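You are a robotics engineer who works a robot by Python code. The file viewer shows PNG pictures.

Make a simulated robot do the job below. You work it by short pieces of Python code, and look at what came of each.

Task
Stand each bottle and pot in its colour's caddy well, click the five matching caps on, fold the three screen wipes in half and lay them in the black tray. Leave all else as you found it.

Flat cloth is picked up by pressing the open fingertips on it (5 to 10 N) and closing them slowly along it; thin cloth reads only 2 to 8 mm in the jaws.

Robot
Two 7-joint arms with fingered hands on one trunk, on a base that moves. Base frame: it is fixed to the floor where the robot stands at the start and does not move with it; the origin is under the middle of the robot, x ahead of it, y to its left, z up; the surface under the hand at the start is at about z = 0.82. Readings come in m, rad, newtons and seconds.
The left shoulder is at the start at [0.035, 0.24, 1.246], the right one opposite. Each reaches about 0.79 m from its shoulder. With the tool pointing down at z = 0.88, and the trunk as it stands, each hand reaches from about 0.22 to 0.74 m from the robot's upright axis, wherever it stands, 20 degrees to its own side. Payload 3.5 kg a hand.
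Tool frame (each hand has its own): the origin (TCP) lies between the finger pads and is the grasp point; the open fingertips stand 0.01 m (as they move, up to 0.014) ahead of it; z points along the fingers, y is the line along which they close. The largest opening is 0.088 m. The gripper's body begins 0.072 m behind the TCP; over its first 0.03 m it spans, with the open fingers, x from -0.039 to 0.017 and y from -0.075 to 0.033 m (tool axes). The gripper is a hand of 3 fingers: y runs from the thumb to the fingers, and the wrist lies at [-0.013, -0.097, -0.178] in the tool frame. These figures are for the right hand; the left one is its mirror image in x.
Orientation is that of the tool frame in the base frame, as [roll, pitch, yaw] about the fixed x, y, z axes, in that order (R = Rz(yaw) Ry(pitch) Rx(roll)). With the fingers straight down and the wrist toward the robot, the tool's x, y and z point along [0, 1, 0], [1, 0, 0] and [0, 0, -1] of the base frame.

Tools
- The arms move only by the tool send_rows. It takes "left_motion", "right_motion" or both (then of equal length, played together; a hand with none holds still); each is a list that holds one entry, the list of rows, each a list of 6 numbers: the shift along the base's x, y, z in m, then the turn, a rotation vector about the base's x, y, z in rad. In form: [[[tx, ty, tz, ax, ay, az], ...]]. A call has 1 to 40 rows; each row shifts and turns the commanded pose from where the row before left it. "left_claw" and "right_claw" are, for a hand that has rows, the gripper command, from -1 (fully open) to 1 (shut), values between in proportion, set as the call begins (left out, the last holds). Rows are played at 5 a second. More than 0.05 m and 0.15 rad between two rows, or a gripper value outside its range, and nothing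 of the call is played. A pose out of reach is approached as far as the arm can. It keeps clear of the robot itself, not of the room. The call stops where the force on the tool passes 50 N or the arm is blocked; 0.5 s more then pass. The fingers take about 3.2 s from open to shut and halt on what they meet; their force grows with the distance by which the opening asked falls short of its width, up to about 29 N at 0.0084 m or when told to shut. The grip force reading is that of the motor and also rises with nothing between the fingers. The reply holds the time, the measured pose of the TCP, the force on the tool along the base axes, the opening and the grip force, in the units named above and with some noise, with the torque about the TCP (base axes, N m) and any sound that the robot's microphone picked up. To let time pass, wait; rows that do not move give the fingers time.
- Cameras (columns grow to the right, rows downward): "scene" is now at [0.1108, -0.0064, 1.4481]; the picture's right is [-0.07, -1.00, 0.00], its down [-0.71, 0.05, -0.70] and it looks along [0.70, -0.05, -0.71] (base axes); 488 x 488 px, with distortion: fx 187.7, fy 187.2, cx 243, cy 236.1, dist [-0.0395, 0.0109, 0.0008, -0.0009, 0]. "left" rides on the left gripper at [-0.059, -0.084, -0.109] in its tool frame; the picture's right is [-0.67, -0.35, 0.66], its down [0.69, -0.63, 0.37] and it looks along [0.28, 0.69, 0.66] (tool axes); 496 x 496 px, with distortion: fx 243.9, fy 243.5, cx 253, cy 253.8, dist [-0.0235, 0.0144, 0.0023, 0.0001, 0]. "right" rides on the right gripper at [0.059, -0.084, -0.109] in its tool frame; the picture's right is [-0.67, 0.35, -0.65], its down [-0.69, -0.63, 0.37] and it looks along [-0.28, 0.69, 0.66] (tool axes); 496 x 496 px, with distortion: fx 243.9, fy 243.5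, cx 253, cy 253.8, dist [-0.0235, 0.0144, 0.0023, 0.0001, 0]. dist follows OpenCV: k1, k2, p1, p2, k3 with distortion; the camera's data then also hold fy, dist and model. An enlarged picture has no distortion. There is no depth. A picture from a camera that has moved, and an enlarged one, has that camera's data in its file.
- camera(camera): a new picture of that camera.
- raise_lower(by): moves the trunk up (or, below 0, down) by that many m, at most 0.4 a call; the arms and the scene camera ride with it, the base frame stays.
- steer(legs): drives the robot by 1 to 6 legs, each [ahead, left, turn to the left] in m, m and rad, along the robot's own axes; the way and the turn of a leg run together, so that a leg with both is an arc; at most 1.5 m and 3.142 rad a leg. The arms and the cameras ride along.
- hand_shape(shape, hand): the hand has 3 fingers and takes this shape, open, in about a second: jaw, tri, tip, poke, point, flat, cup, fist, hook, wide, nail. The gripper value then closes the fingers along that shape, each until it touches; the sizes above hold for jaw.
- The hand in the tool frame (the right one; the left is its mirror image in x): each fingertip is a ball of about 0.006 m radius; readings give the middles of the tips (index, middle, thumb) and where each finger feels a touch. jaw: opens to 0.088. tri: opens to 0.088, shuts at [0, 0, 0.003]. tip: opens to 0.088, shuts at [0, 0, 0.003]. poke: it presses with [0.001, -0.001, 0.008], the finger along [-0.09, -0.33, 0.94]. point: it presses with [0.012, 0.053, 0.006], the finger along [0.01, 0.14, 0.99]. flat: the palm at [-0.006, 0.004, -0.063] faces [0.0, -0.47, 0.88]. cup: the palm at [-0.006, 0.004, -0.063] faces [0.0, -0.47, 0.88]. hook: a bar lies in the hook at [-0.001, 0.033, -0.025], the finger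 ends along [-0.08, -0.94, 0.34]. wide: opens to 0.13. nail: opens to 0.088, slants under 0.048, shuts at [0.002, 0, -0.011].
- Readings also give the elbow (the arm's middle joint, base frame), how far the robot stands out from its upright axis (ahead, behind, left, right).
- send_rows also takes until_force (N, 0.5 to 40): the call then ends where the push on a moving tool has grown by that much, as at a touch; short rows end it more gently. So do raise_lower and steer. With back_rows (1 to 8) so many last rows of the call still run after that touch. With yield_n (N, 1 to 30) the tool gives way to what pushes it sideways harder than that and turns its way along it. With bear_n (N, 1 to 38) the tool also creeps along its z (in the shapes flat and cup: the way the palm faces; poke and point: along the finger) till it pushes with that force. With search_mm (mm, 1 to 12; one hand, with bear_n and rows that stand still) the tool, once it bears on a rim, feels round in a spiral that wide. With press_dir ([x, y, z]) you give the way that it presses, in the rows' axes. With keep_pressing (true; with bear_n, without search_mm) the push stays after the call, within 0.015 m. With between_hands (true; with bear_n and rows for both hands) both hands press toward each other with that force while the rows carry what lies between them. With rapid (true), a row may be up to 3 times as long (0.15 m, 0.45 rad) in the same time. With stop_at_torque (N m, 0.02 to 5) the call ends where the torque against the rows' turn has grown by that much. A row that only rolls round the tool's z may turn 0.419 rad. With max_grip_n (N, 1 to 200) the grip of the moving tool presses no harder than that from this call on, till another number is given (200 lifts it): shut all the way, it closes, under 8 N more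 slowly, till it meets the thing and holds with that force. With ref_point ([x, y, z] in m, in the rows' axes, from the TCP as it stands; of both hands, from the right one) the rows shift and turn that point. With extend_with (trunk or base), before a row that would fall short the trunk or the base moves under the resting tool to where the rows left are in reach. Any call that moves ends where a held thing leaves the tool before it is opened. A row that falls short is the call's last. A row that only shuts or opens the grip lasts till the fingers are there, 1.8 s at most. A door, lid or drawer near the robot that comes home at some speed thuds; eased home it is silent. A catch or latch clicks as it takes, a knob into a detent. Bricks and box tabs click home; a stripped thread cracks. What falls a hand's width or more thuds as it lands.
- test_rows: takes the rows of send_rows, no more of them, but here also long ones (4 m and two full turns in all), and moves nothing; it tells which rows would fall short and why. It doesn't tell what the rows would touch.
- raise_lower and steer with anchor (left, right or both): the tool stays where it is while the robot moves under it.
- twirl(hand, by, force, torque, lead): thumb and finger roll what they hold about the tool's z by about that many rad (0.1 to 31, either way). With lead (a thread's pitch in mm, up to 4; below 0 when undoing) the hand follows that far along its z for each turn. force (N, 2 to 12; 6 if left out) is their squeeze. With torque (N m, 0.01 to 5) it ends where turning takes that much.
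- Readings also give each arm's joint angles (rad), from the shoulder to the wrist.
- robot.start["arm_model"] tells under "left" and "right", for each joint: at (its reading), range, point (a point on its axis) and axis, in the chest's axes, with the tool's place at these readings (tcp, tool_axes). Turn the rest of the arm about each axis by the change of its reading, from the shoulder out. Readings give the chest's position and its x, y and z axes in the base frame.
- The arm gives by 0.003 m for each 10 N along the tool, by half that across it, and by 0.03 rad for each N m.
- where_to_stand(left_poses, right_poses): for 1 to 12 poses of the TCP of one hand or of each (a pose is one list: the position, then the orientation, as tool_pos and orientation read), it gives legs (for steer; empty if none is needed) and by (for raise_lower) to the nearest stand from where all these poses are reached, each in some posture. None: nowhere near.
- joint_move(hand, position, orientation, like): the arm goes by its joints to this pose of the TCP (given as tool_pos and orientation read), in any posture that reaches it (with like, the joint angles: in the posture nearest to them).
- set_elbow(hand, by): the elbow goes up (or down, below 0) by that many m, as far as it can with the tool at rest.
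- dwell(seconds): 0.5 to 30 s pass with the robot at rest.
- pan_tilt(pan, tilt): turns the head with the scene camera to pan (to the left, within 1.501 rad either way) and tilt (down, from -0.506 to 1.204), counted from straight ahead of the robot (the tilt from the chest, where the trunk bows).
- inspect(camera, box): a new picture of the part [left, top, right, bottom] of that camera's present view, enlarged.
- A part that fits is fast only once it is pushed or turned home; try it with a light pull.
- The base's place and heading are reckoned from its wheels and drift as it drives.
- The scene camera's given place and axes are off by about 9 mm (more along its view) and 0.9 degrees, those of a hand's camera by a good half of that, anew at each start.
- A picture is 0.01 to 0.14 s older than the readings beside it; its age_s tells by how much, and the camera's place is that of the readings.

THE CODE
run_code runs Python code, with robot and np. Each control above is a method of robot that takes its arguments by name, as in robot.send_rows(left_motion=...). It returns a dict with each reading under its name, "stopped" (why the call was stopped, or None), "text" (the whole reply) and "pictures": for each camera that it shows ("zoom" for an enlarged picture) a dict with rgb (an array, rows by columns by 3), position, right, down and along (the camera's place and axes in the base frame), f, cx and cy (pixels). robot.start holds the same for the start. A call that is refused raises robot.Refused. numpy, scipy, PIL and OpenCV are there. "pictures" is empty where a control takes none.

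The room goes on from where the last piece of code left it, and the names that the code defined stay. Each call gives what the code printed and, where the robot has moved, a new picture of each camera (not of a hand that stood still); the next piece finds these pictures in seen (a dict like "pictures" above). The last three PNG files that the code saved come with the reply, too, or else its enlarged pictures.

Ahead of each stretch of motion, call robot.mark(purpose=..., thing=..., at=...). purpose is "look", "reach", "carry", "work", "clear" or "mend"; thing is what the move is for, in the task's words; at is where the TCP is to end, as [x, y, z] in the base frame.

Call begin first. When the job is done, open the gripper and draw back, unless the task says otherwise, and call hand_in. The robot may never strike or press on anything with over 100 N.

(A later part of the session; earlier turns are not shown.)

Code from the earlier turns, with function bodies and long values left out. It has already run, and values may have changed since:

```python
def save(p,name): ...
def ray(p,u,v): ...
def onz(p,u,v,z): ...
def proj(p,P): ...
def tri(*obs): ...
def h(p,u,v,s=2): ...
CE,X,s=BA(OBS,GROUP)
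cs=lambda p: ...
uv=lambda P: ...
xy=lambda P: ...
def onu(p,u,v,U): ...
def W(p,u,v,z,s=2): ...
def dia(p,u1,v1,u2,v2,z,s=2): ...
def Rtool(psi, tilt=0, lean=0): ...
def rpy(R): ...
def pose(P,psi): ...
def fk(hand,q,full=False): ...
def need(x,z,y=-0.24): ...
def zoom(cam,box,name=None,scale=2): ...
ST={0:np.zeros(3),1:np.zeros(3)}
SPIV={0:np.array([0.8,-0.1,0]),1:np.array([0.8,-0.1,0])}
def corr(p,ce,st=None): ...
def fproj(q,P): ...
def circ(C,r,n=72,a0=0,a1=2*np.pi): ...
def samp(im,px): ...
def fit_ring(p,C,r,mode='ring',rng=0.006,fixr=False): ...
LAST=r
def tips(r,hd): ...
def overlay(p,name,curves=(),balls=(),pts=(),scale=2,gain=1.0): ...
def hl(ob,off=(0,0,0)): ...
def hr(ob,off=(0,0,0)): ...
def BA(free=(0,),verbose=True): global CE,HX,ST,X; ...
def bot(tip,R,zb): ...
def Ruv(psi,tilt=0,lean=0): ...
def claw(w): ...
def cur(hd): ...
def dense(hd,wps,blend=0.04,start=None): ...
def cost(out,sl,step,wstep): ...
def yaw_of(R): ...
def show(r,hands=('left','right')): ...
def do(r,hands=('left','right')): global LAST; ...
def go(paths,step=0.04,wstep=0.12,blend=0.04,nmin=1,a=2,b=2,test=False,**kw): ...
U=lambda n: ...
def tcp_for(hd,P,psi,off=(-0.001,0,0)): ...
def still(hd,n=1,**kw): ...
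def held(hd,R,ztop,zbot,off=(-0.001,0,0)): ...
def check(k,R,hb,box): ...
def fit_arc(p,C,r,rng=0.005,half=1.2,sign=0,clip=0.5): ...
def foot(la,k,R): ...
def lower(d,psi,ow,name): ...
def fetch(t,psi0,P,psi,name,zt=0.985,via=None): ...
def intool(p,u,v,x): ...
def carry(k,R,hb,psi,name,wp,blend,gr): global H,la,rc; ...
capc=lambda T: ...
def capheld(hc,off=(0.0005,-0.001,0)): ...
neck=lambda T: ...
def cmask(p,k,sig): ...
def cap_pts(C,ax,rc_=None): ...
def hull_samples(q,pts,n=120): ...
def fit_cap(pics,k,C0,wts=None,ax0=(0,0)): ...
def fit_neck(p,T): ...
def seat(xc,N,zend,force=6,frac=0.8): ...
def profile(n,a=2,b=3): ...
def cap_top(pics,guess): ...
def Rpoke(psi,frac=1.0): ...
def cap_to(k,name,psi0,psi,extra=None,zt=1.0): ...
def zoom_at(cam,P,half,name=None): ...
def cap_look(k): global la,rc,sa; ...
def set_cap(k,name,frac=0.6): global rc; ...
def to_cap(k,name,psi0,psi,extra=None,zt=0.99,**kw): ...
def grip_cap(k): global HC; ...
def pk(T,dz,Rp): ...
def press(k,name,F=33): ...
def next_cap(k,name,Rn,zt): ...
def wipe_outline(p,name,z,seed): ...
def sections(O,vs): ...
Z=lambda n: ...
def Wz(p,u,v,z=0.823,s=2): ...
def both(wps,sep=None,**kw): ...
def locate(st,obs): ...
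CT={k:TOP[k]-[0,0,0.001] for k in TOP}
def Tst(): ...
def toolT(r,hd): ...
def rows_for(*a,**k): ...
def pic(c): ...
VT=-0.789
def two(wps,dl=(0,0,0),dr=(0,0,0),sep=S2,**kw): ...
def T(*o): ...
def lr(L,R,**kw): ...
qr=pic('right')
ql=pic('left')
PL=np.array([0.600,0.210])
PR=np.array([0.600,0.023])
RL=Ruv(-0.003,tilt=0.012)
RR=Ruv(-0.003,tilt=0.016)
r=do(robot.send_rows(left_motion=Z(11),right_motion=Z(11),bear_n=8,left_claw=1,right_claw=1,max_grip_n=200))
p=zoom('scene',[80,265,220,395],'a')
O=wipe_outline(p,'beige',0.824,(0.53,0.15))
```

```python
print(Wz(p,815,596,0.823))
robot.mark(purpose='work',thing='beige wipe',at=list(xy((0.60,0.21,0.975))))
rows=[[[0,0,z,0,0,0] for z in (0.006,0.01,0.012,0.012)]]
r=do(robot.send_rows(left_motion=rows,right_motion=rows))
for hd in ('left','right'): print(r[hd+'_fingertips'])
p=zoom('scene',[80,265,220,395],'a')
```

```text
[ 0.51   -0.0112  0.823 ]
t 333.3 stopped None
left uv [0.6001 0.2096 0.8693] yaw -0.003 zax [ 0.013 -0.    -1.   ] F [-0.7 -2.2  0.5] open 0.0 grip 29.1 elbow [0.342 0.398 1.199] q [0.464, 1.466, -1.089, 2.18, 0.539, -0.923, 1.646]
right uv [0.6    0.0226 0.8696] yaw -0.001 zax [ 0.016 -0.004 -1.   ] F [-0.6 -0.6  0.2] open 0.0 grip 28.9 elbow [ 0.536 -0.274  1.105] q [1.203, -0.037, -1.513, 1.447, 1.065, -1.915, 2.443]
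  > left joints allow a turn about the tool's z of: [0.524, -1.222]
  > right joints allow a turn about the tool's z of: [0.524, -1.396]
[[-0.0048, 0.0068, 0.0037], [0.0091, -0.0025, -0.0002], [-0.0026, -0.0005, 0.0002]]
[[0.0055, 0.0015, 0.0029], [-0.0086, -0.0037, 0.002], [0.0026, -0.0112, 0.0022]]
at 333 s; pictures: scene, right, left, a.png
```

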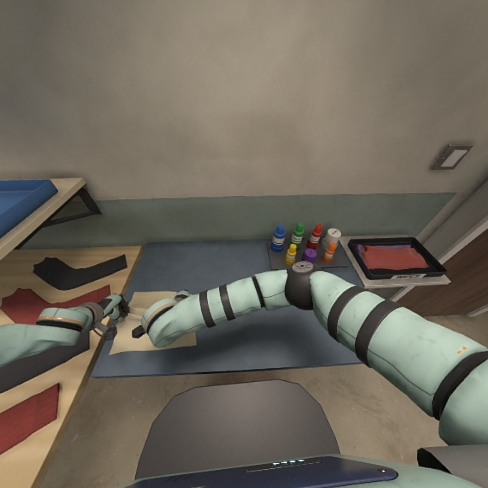

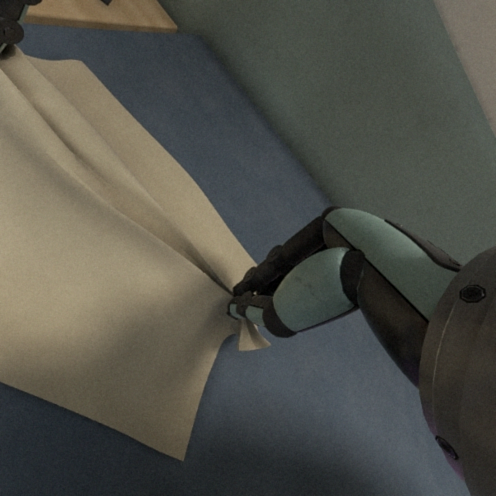

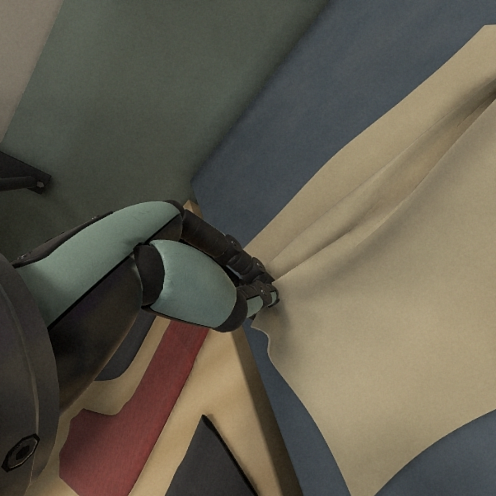

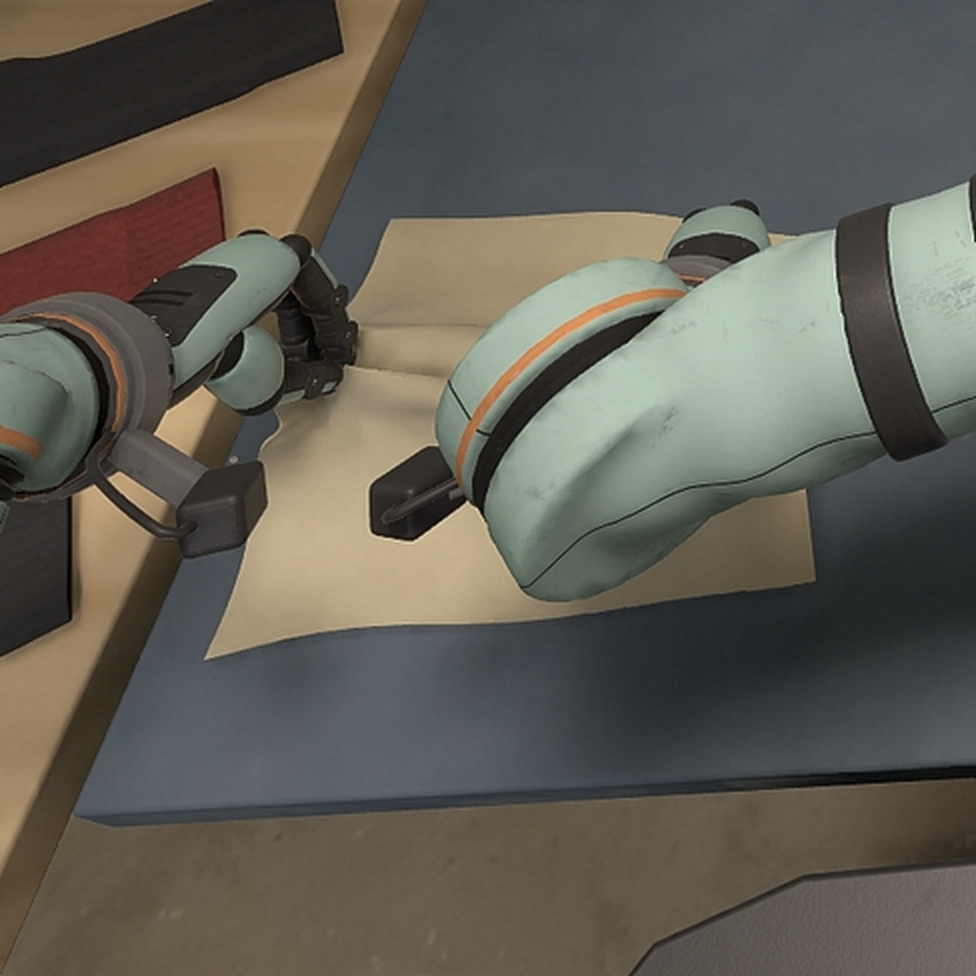

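```python
S2=0.188
robot.mark(purpose='work',thing='beige wipe',at=list(xy((0.645,-0.24+S2/2,0.985))))
r=two([(0.602,0.116,0.92),(0.606,0.11,0.975),(0.63,-0.03,0.985),(0.645,-0.24,0.985)],step=0.035,blend=0.035,a=2,b=3)
p=zoom('scene',[205,225,325,345],'a'); pl=zoom('left',[230,260,410,440],'b'); pr=zoom('right',[110,260,290,440],'c')
```

```text
t 337.8 stopped None
left uv [ 0.6456 -0.1455  0.985 ] yaw -0.003 zax [ 0. -0. -1.] F [-0.7 -2.2  0.1] open 0.0 grip 29.4 elbow [0.563 0.152 1.147] q [1.215, 0.447, -1.239, 1.979, 1.323, -2.131, 2.349]
right uv [ 0.6448 -0.334   0.9846] yaw -0.001 zax [ 0.004  0.002 -1.   ] F [1.  0.7 2. ] open 0.0 grip 29.2 elbow [ 0.452 -0.617  1.198] q [0.927, 1.23, -1.094, 2.353, 1.124, -1.611, 1.909]
  > left joints allow a turn about the tool's z of: [3.316, -0.349]
  > right joints allow a turn about the tool's z of: [0.698, -5.411]
at 339 s; pictures: scene, right, left, a.png, b.png, c.png
```

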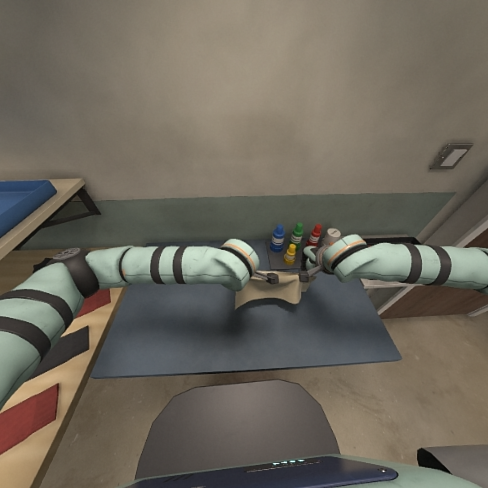

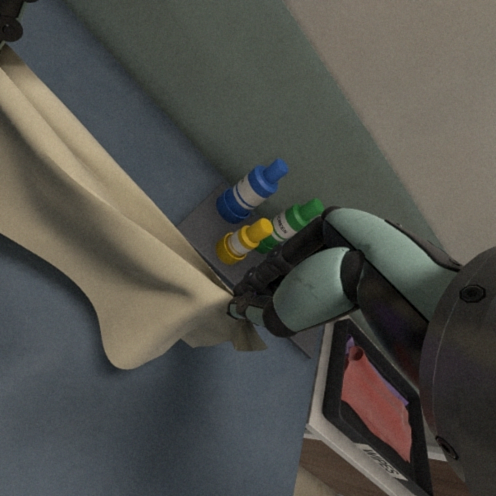

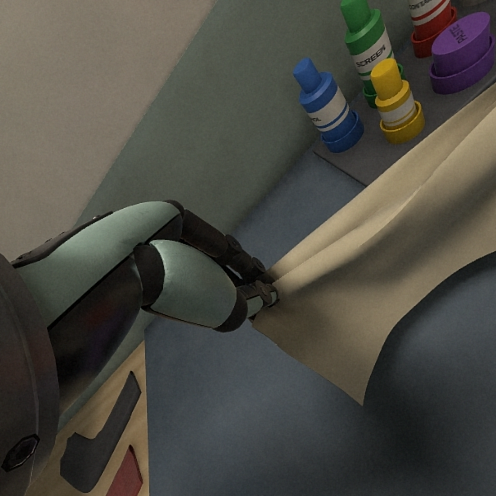

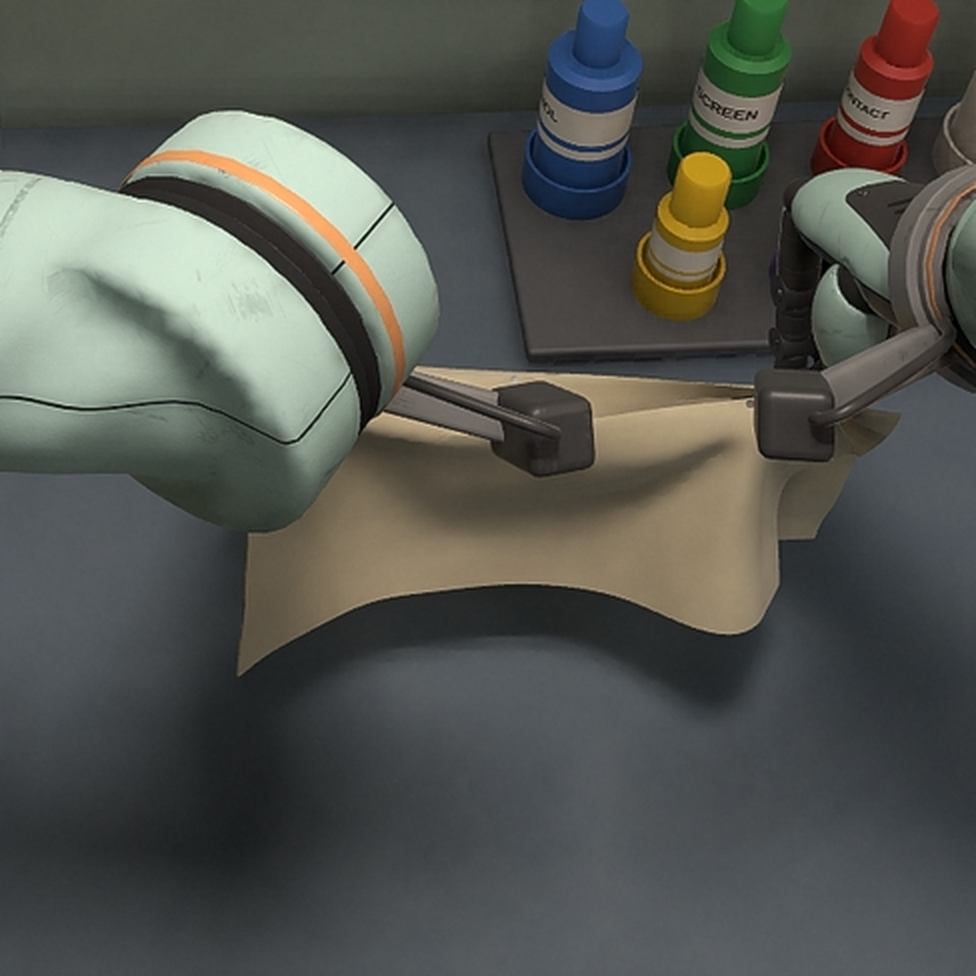

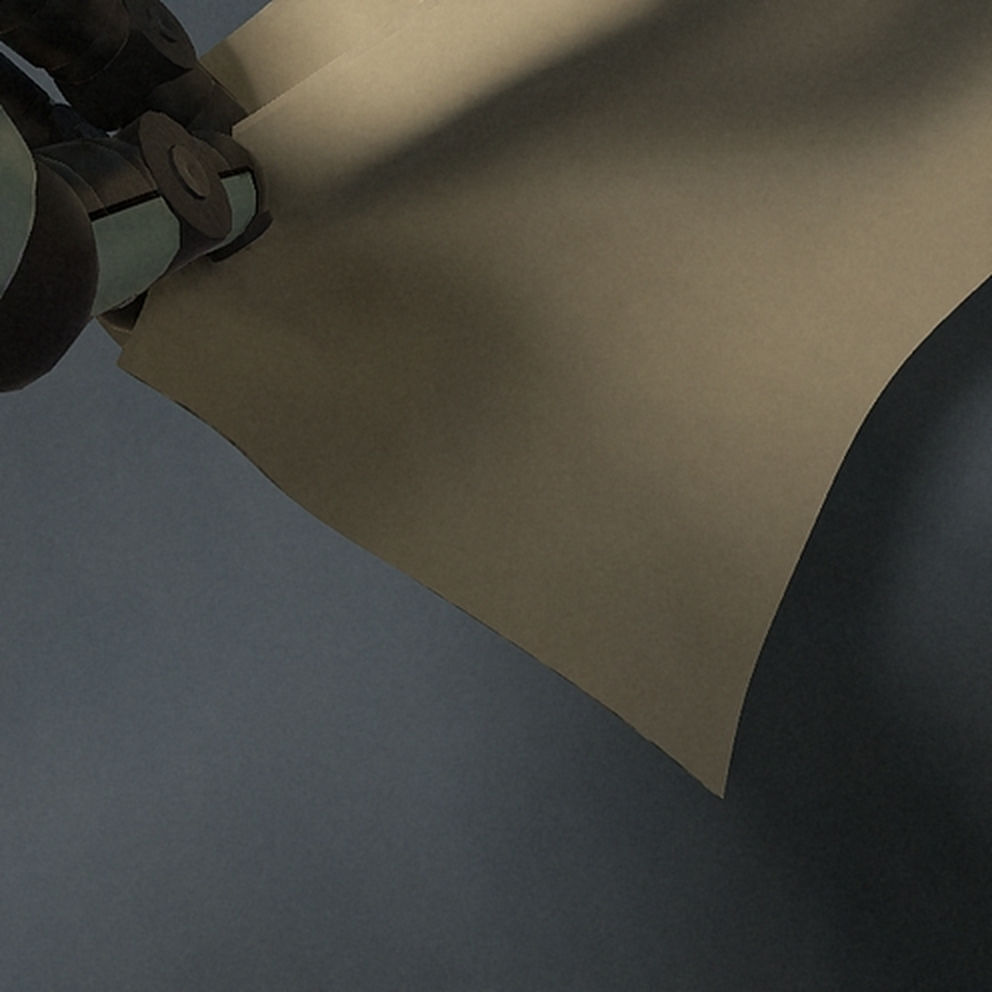

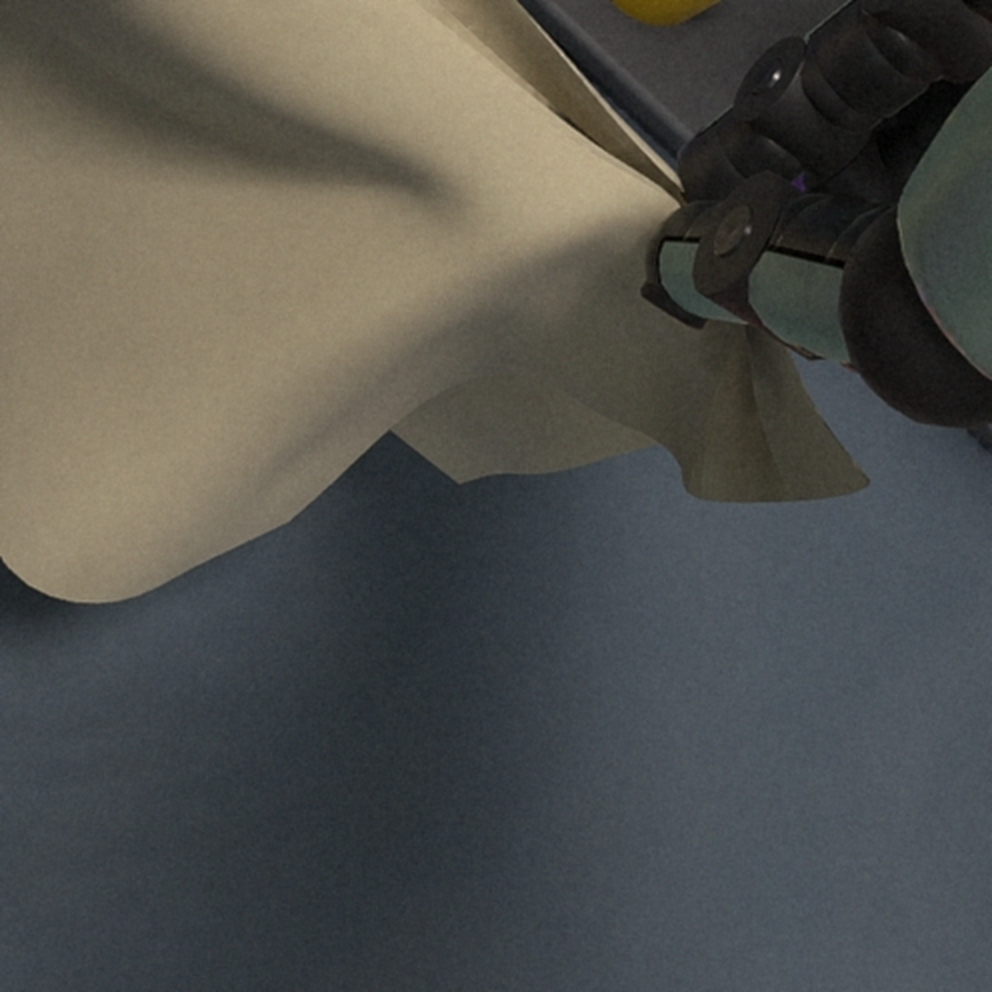

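```python
robot.mark(purpose='carry',thing='beige wipe',at=list(xy((0.65,VT+S2/2,0.985))))
r=do(robot.steer(legs=[[0.0,-0.556,0]]))
STAND=4; ST[4]=np.zeros(3); SPIV[4]=xy((0.8,-0.7,0))
p=zoom('scene',[125,215,335,425],'a')
print({k:np.round(uv(X[k]),4).tolist() for k in X if k.startswith('tray') or k.startswith('shelf')})
print({k:np.round(uv(CT[k]),4).tolist() for k in CT})
```

```text
t 342.4 stopped None
left uv [ 0.656  -0.6966  0.9849] yaw 0.002 zax [ 0.     0.002 -1.   ] F [-1.4 -0.1 -0.3] open 0.0 grip 28.5 elbow [ 0.569 -0.399  1.147] q [1.215, 0.447, -1.239, 1.979, 1.323, -2.133, 2.349]
right uv [ 0.6563 -0.8846  0.9842] yaw 0.004 zax [ 0.002  0.007 -1.   ] F [ 1.5 -0.3  0.6] open 0.0 grip 28.9 elbow [ 0.463 -1.168  1.198] q [0.927, 1.23, -1.093, 2.353, 1.124, -1.607, 1.908]
{'shelf_nr': [0.4524, -0.612, 0.816], 'shelf_fl': [0.9472, 0.2576, 0.8217], 'tray_fr': [0.8815, -0.9436, 0.8542], 'tray_nr': [0.6963, -0.9408, 0.8539], 'tray_fl': [0.884, -0.6411, 0.8544]}
{'r': [0.8718, -0.4661, 0.9514], 'g': [0.8732, -0.3901, 0.9612], 'y': [0.8017, -0.3507, 0.9208], 'b': [0.8752, -0.3137, 0.9559], 'o': [0.7987, -0.5037, 0.921]}
at 342 s; pictures: scene, right, left, a.png
```

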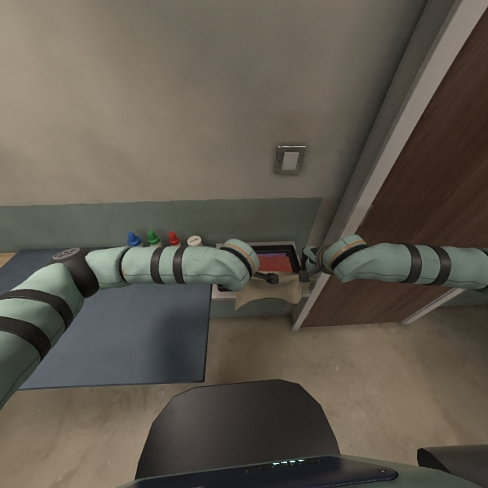

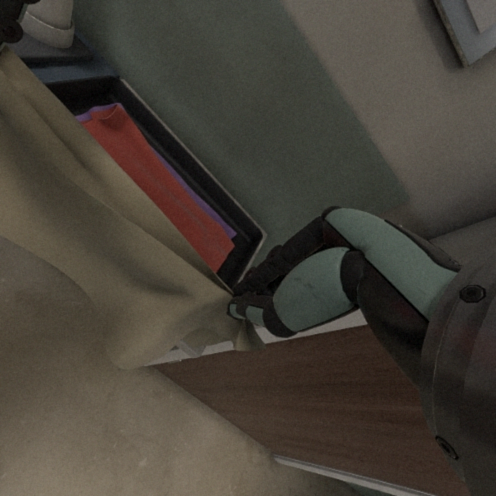

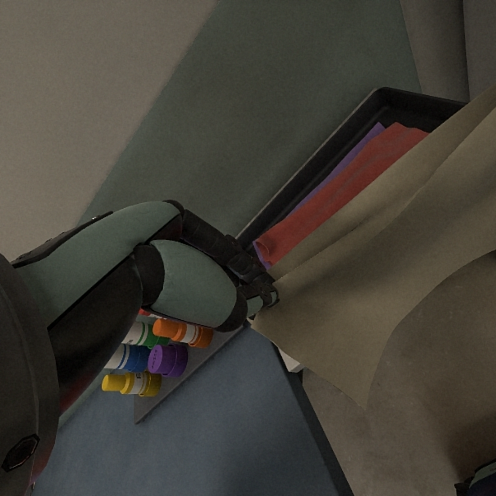

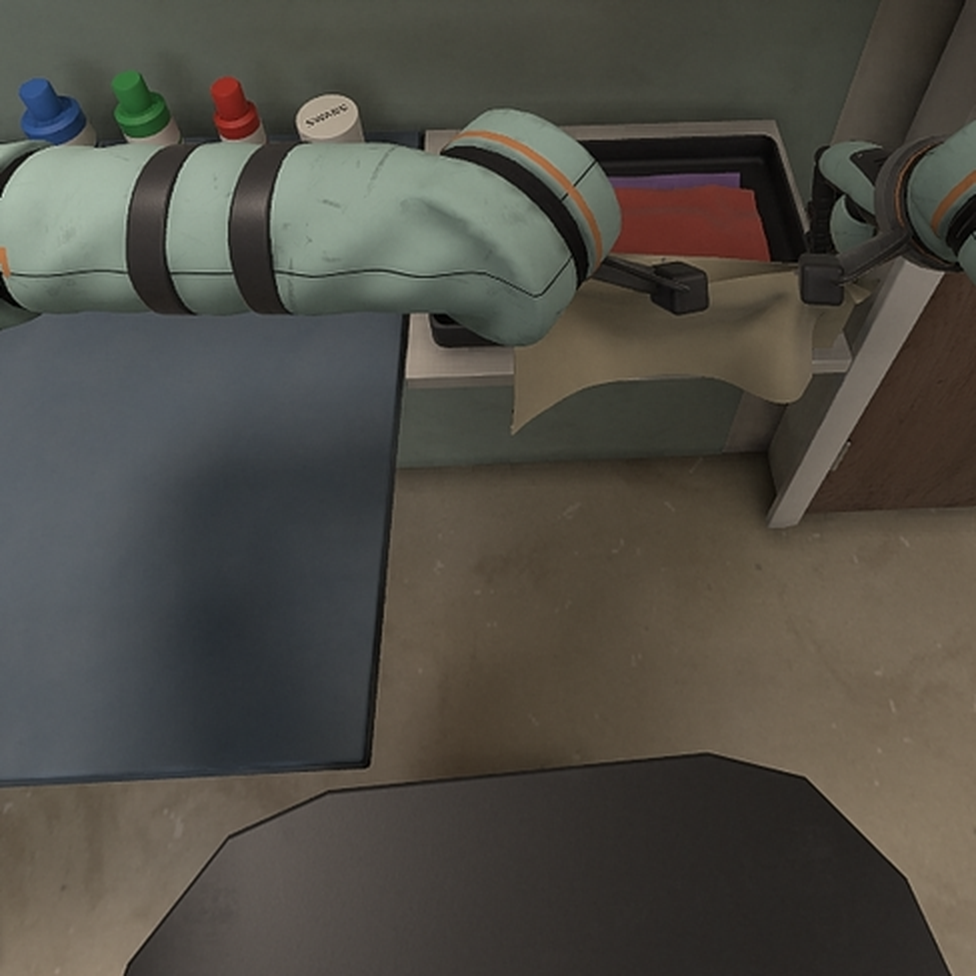

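```python
locate(4,[(h(p,34,86),CT['b']),(h(p,125,78),CT['g']),(h(p,226,84),CT['r']),(h(p,771,138),X['tray_fr'])])
print('shelf nr',Wz(p,369,765,0.816))
show(LAST,('left','right'))
p=zoom('scene',[215,235,325,345],'a'); pl=zoom('left',[230,260,410,440],'b'); pr=zoom('right',[90,240,290,440],'c')
```

```text
stand 4 [-0.0001 -0.0098  0.0154] [-0.0017 -0.0096  0.    ] [-0.2 -0.9  0.4  0.1 -1.3  0.6  1.2 -0.5]
shelf nr [ 0.44   -0.6096  0.816 ]
t 342.4 stopped None
left uv [ 0.6585 -0.712   0.9849] yaw 0.013 zax [ 0.     0.002 -1.   ] F [-1.4 -0.1 -0.3] open 0.0 grip 28.5 elbow [ 0.569 -0.399  1.147] q [1.215, 0.447, -1.239, 1.979, 1.323, -2.133, 2.349]
right uv [ 0.6611 -0.8999  0.9842] yaw 0.015 zax [ 0.001  0.007 -1.   ] F [ 1.5 -0.3  0.6] open 0.0 grip 28.9 elbow [ 0.463 -1.168  1.198] q [0.927, 1.23, -1.093, 2.353, 1.124, -1.607, 1.908]
at 343 s; pictures: a.png, b.png, c.png
```

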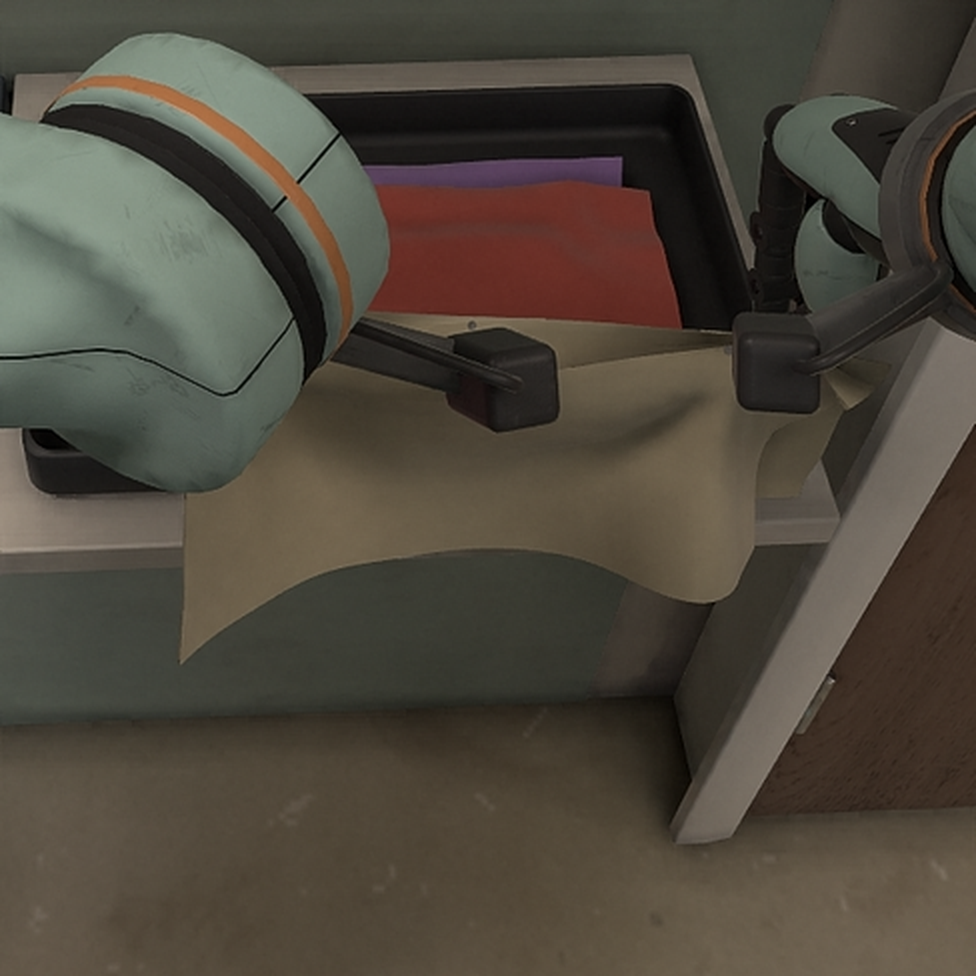

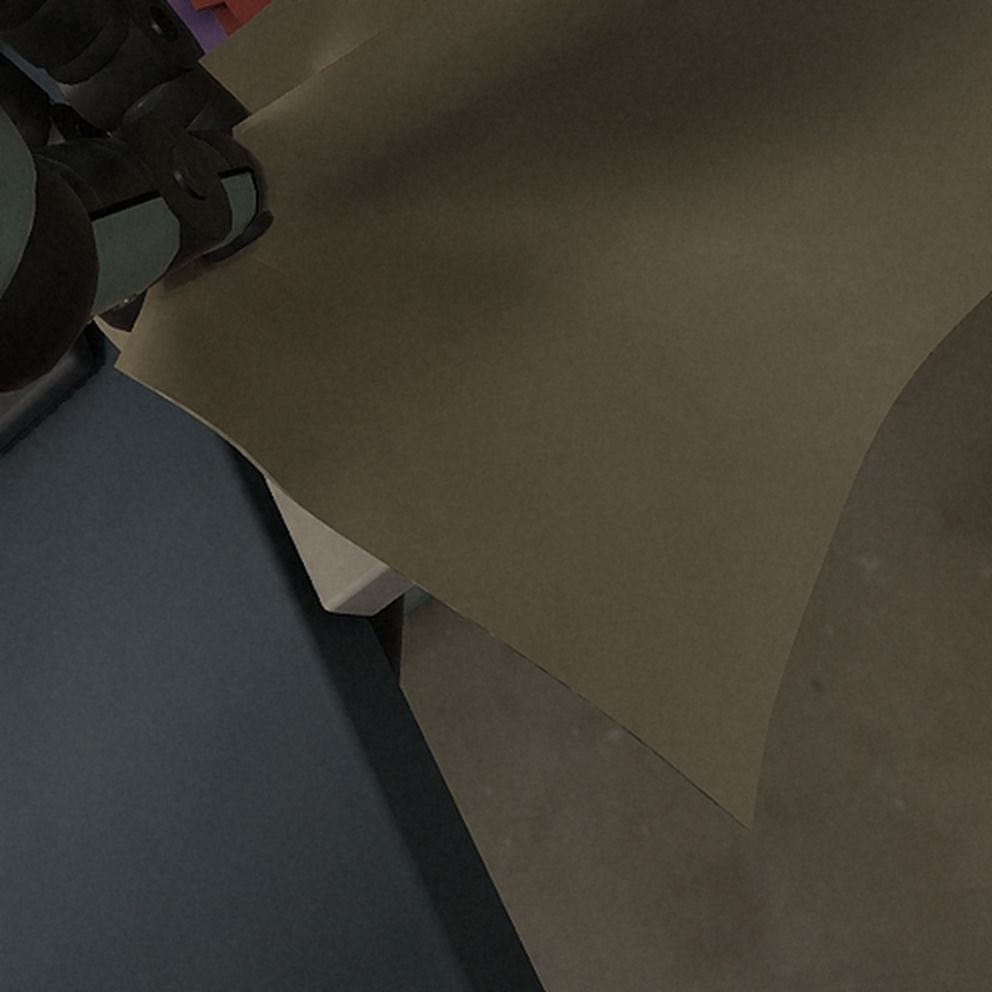

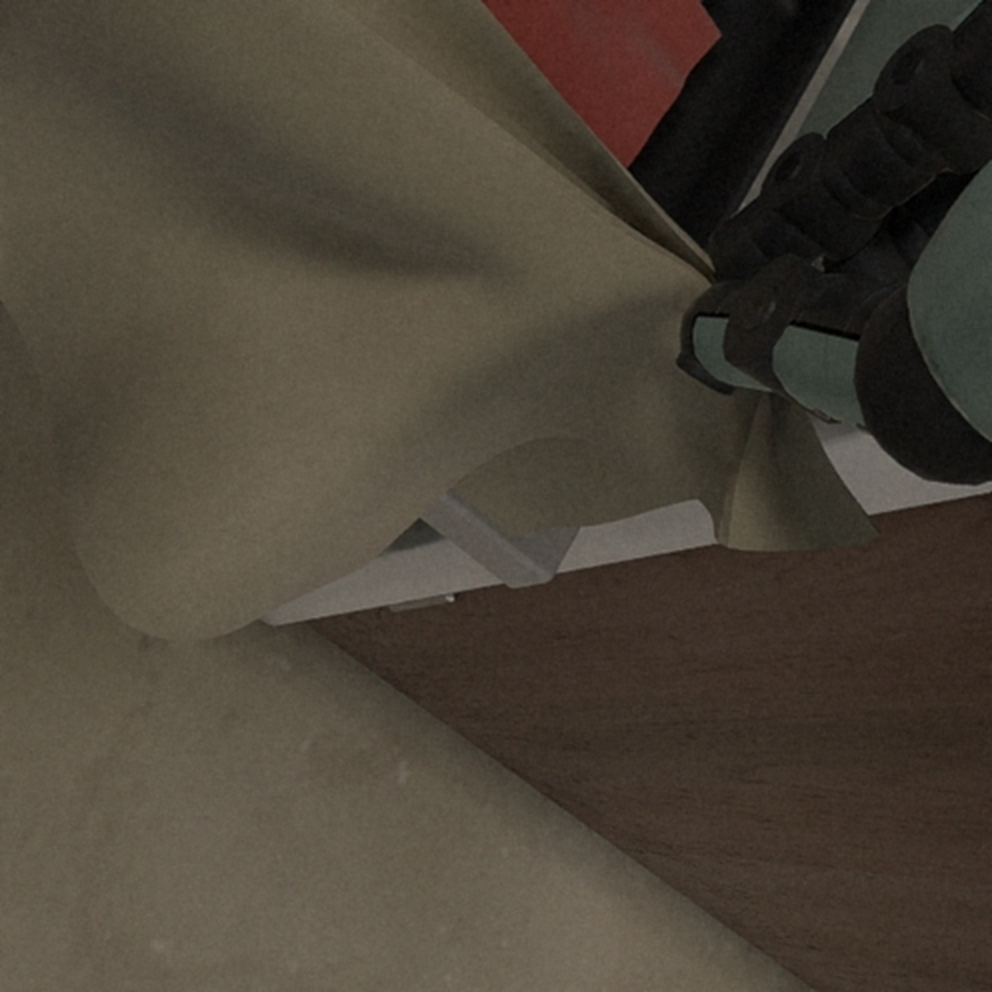

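```python
print('near L',T(h(p,180,664),h(pl,752,829)))
print('near R',T(h(p,753,548),h(pr,350,567)))
print('far R',T(h(p,800,497),h(pr,508,540)))
print('flare',T(h(p,715,602),h(pr,160,636)))
print('ear',T(h(p,847,409),h(pr,722,548)), T(h(p,892,372),h(pr,879,542)))
print('purple fr',Wz(p,622,157,0.83),'red fr',Wz(p,649,191,0.84))
```

```text
near L (array([ 0.5965, -0.6959,  0.8892]), [0.0001, 0.0001])
near R (array([ 0.6294, -0.8993,  0.8888]), [0.0006, 0.0006])
far R (array([ 0.651 , -0.9238,  0.883 ]), [0.0007, 0.0007])
flare (array([ 0.6045, -0.8776,  0.9008]), [0.0001, 0.0001])
ear (array([ 0.6293, -0.9098,  0.9792]), [0.0002, 0.0002]) (array([ 0.638 , -0.9249,  0.9874]), [0.0007, 0.0007])
purple fr [ 0.8599 -0.9113  0.83  ] red fr [ 0.8306 -0.9161  0.84  ]
at 343 s; pictures: none, as the robot has not moved
```

```python
S2=0.190
robot.mark(purpose='carry',thing='beige wipe',at=list(xy((0.838,VT+S2/2,0.864))))
r=two([(0.668,VT,0.935),(0.73,VT,0.908),(0.785,VT,0.898)],sep=S2,step=0.018,blend=0.025,a=2,b=2)
p=zoom('scene',[200,220,325,345],'a')
```

```text
t 345.6 stopped None
left uv [ 0.7851 -0.6928  0.8979] yaw 0.006 zax [-0.002  0.002 -1.   ] F [-1.6 -1.9 -0.1] open 0.0 grip 29.0 elbow [ 0.562 -0.414  1.125] q [1.159, 0.375, -1.264, 1.393, 0.962, -1.482, 1.772]
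right uv [ 0.7847 -0.8829  0.8984] yaw -0.002 zax [-0.002 -0.002 -1.   ] F [0.1 1.6 0. ] open 0.0 grip 29.0 elbow [ 0.512 -1.104  1.143] q [0.955, 0.908, -1.164, 1.723, 0.946, -1.295, 1.595]
  > left joints allow a turn about the tool's z of: [1.92, -1.222]
  > right joints allow a turn about the tool's z of: [1.222, -0.698]
at 346 s; pictures: scene, right, left, a.png
```

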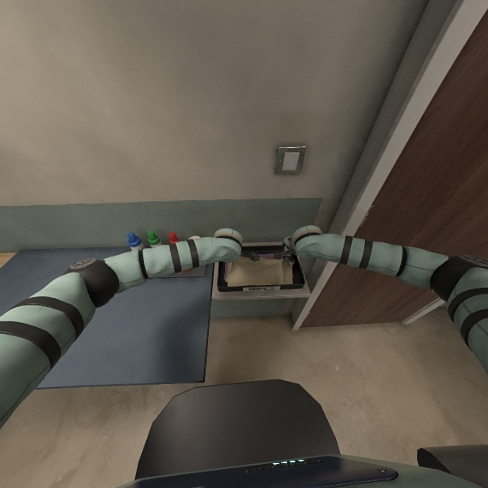

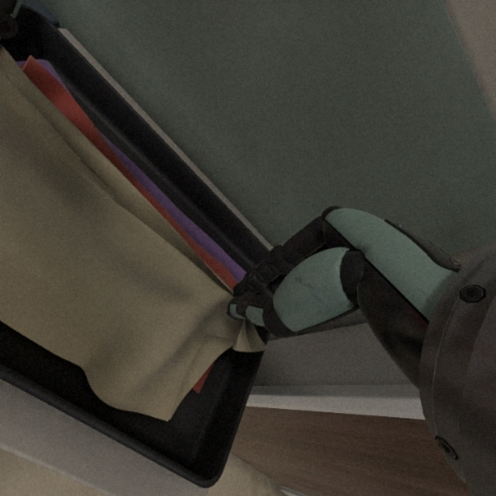

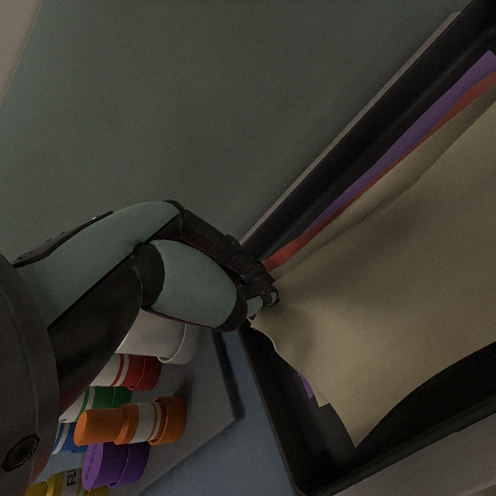

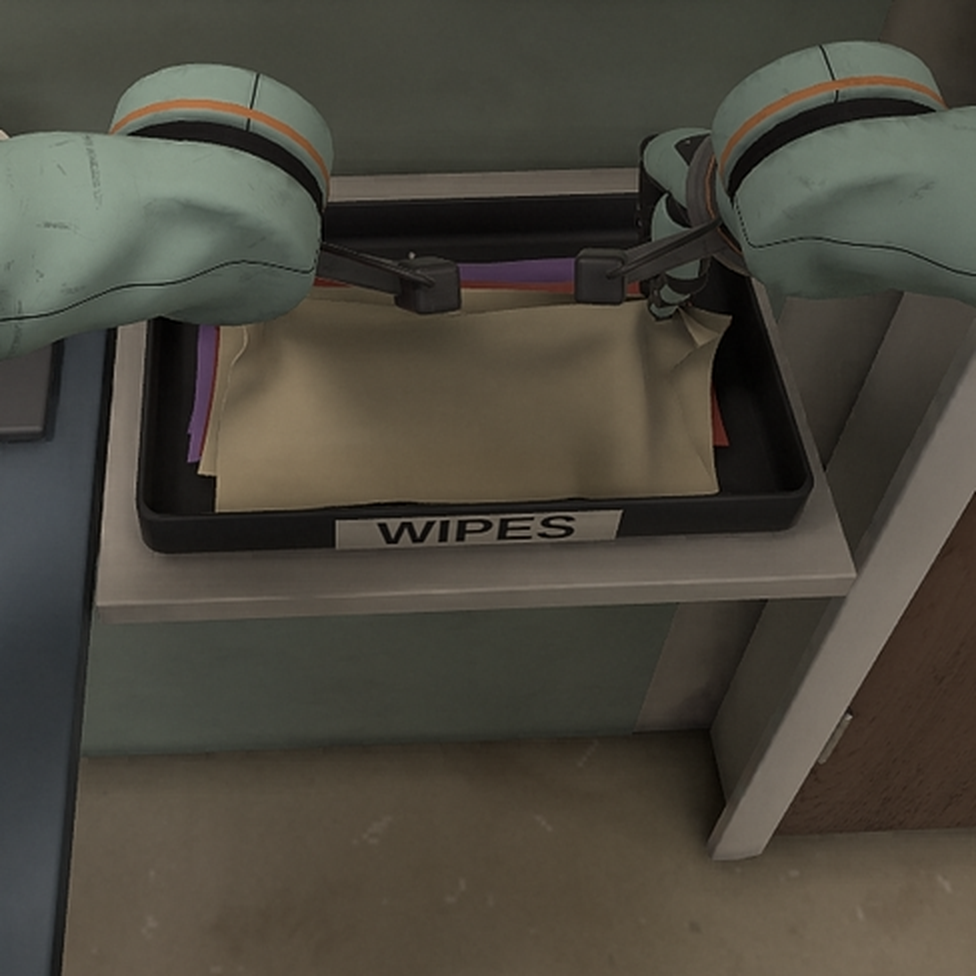

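```python
r=lr([(0.818,0.880),(0.843,0.860)],[(0.813,0.878),(0.834,0.858)],step=0.014,blend=0.01,a=1,b=2)
p=zoom('scene',[200,220,325,345],'a'); pl=zoom('left',[200,230,460,490],'b'); pr=zoom('right',[40,230,300,490],'c')
```

```text
t 347.4 stopped None
left uv [ 0.8429 -0.6939  0.8597] yaw -0.004 zax [-0.    -0.005 -1.   ] F [-1.2 -2.  -0.2] open 0.0 grip 28.9 elbow [ 0.562 -0.463  1.121] q [1.187, 0.218, -1.271, 0.948, 0.902, -1.155, 1.497]
right uv [ 0.8343 -0.8842  0.8576] yaw 0.007 zax [ 0.002  0.    -1.   ] F [1.5 2.2 0.5] open 0.0 grip 29.7 elbow [ 0.528 -1.069  1.124] q [0.97, 0.764, -1.182, 1.395, 0.895, -1.084, 1.405]
  > left joints allow a turn about the tool's z of: [0.698, -0.698]
  > right joints allow a turn about the tool's z of: [1.571, -0.524]
at 347 s; pictures: scene, right, left, a.png, b.png, c.png
```

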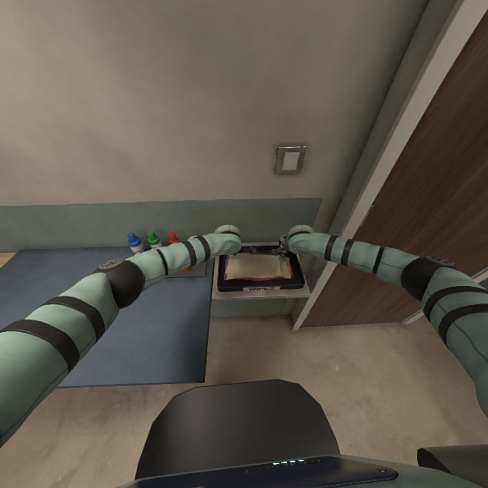

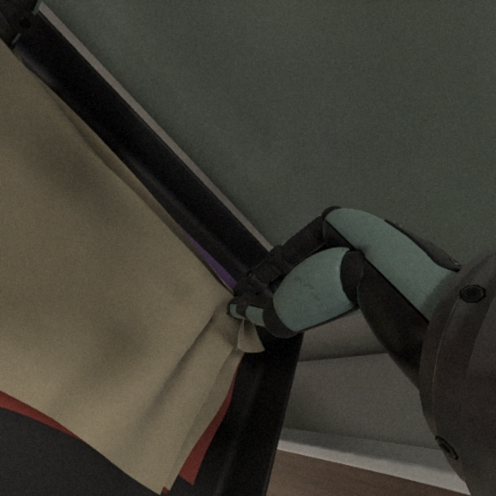

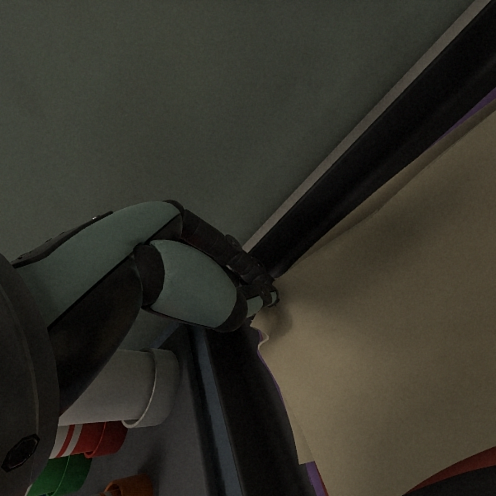

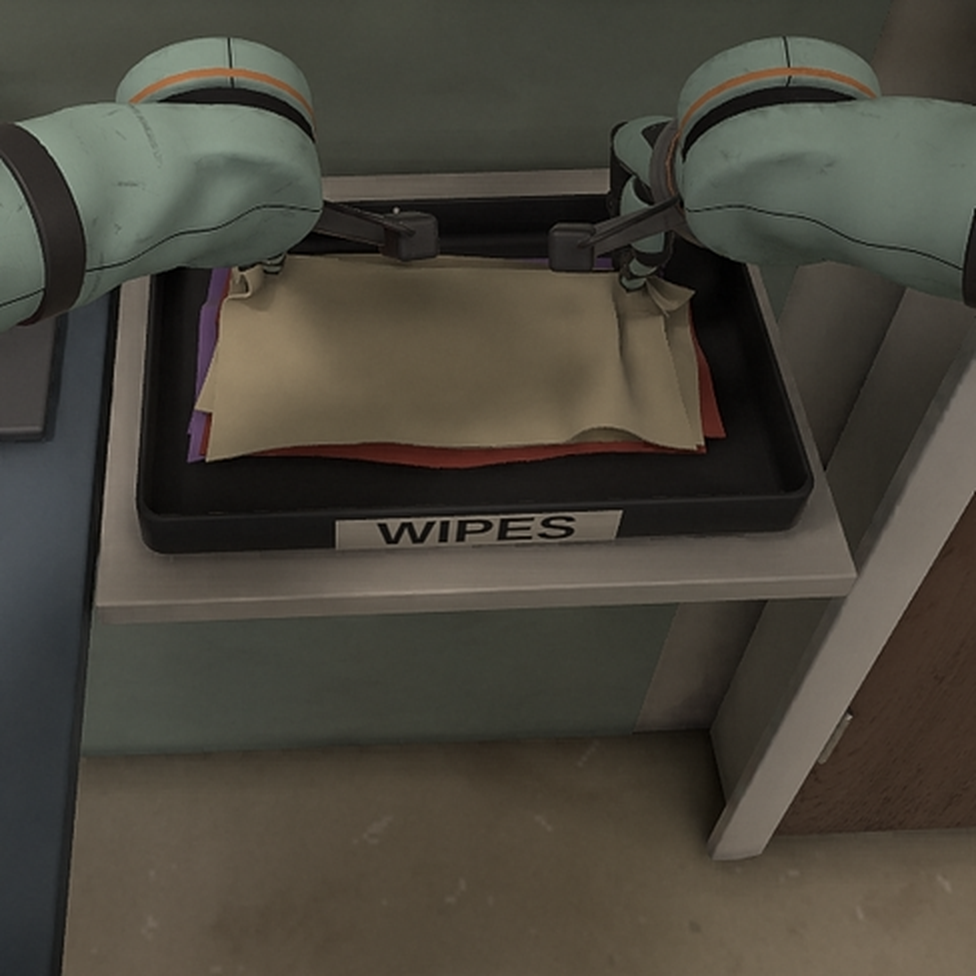

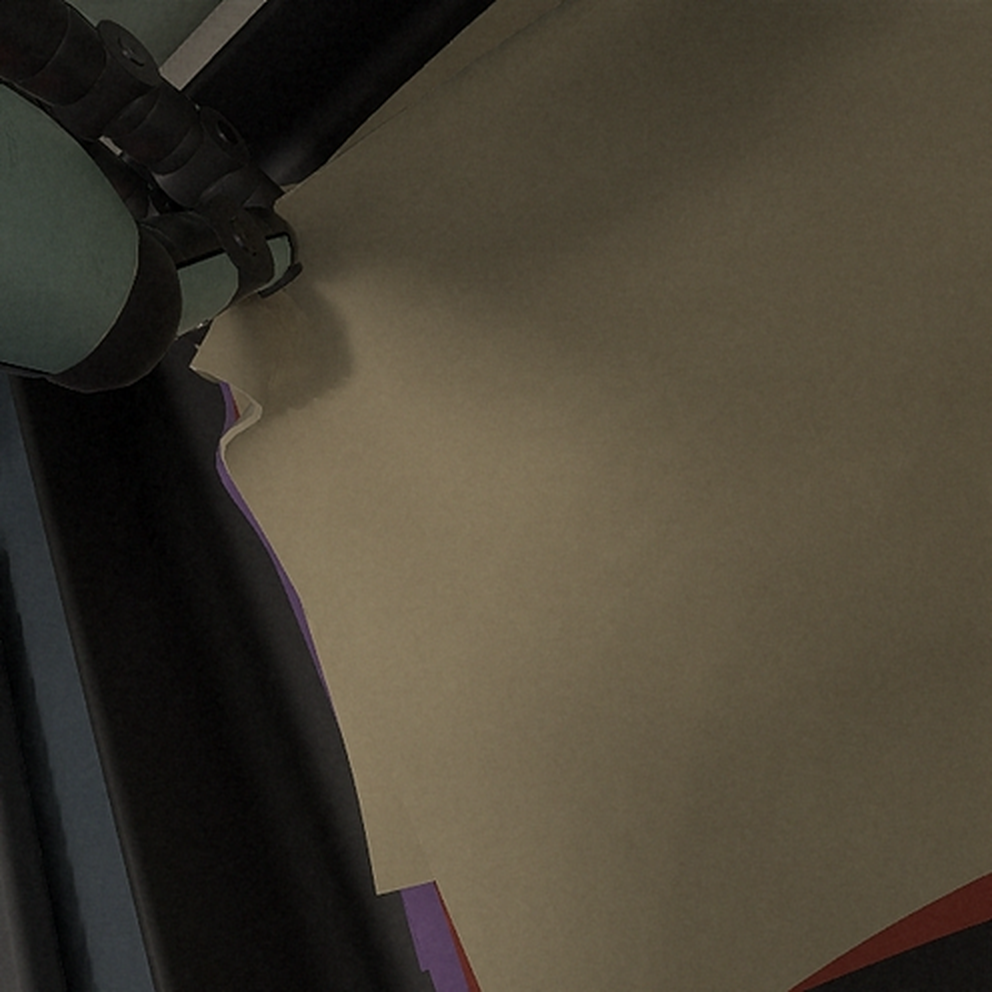

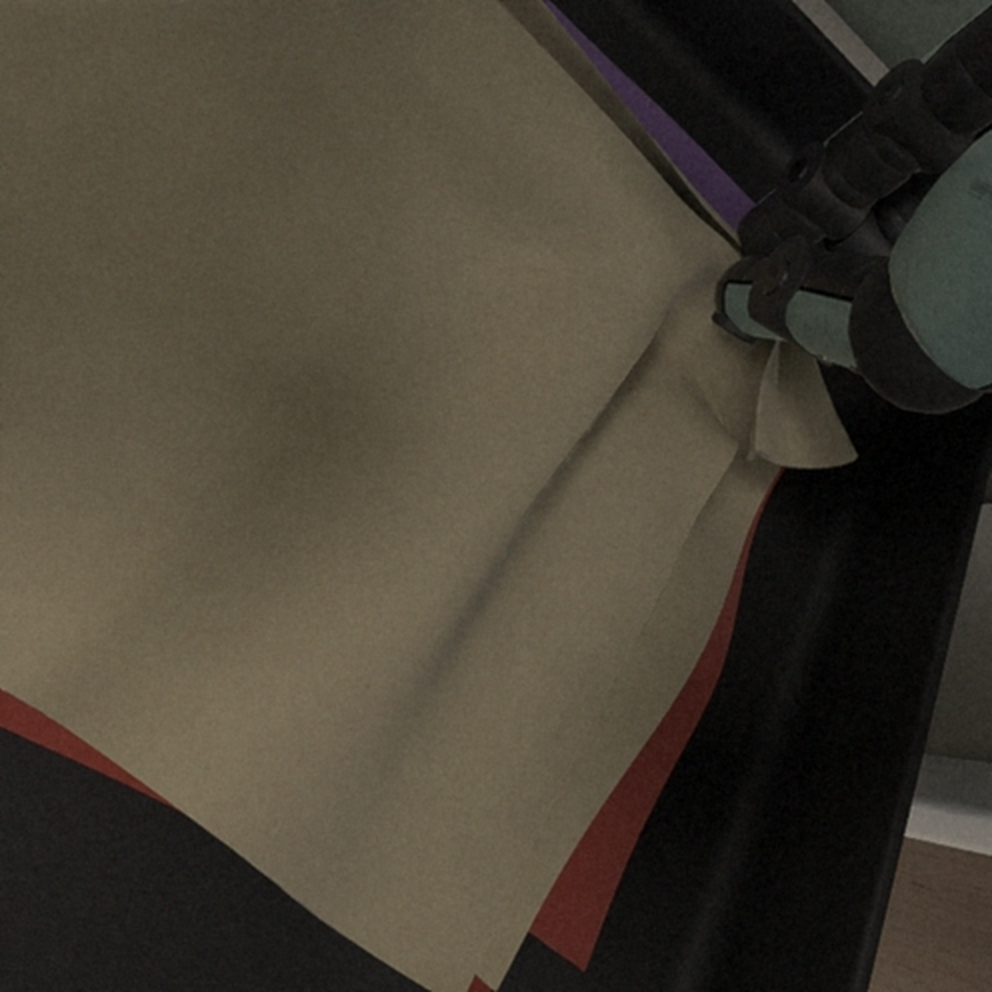

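```python
print('bottom L',T(h(p,195,410),h(pl,377,893)),'top L',Wz(p,206,461,0.832))
p2=zoom('scene',[268,250,308,290],'a'); p3=zoom('scene',[215,250,255,290],'b'); pr=zoom('right',[100,396,200,496],'c')
```

```text
bottom L (array([ 0.7691, -0.6576,  0.8346]), [0.0007, 0.0007]) top L [ 0.7409 -0.6638  0.832 ]
at 347 s; pictures: a.png, b.png, c.png
```

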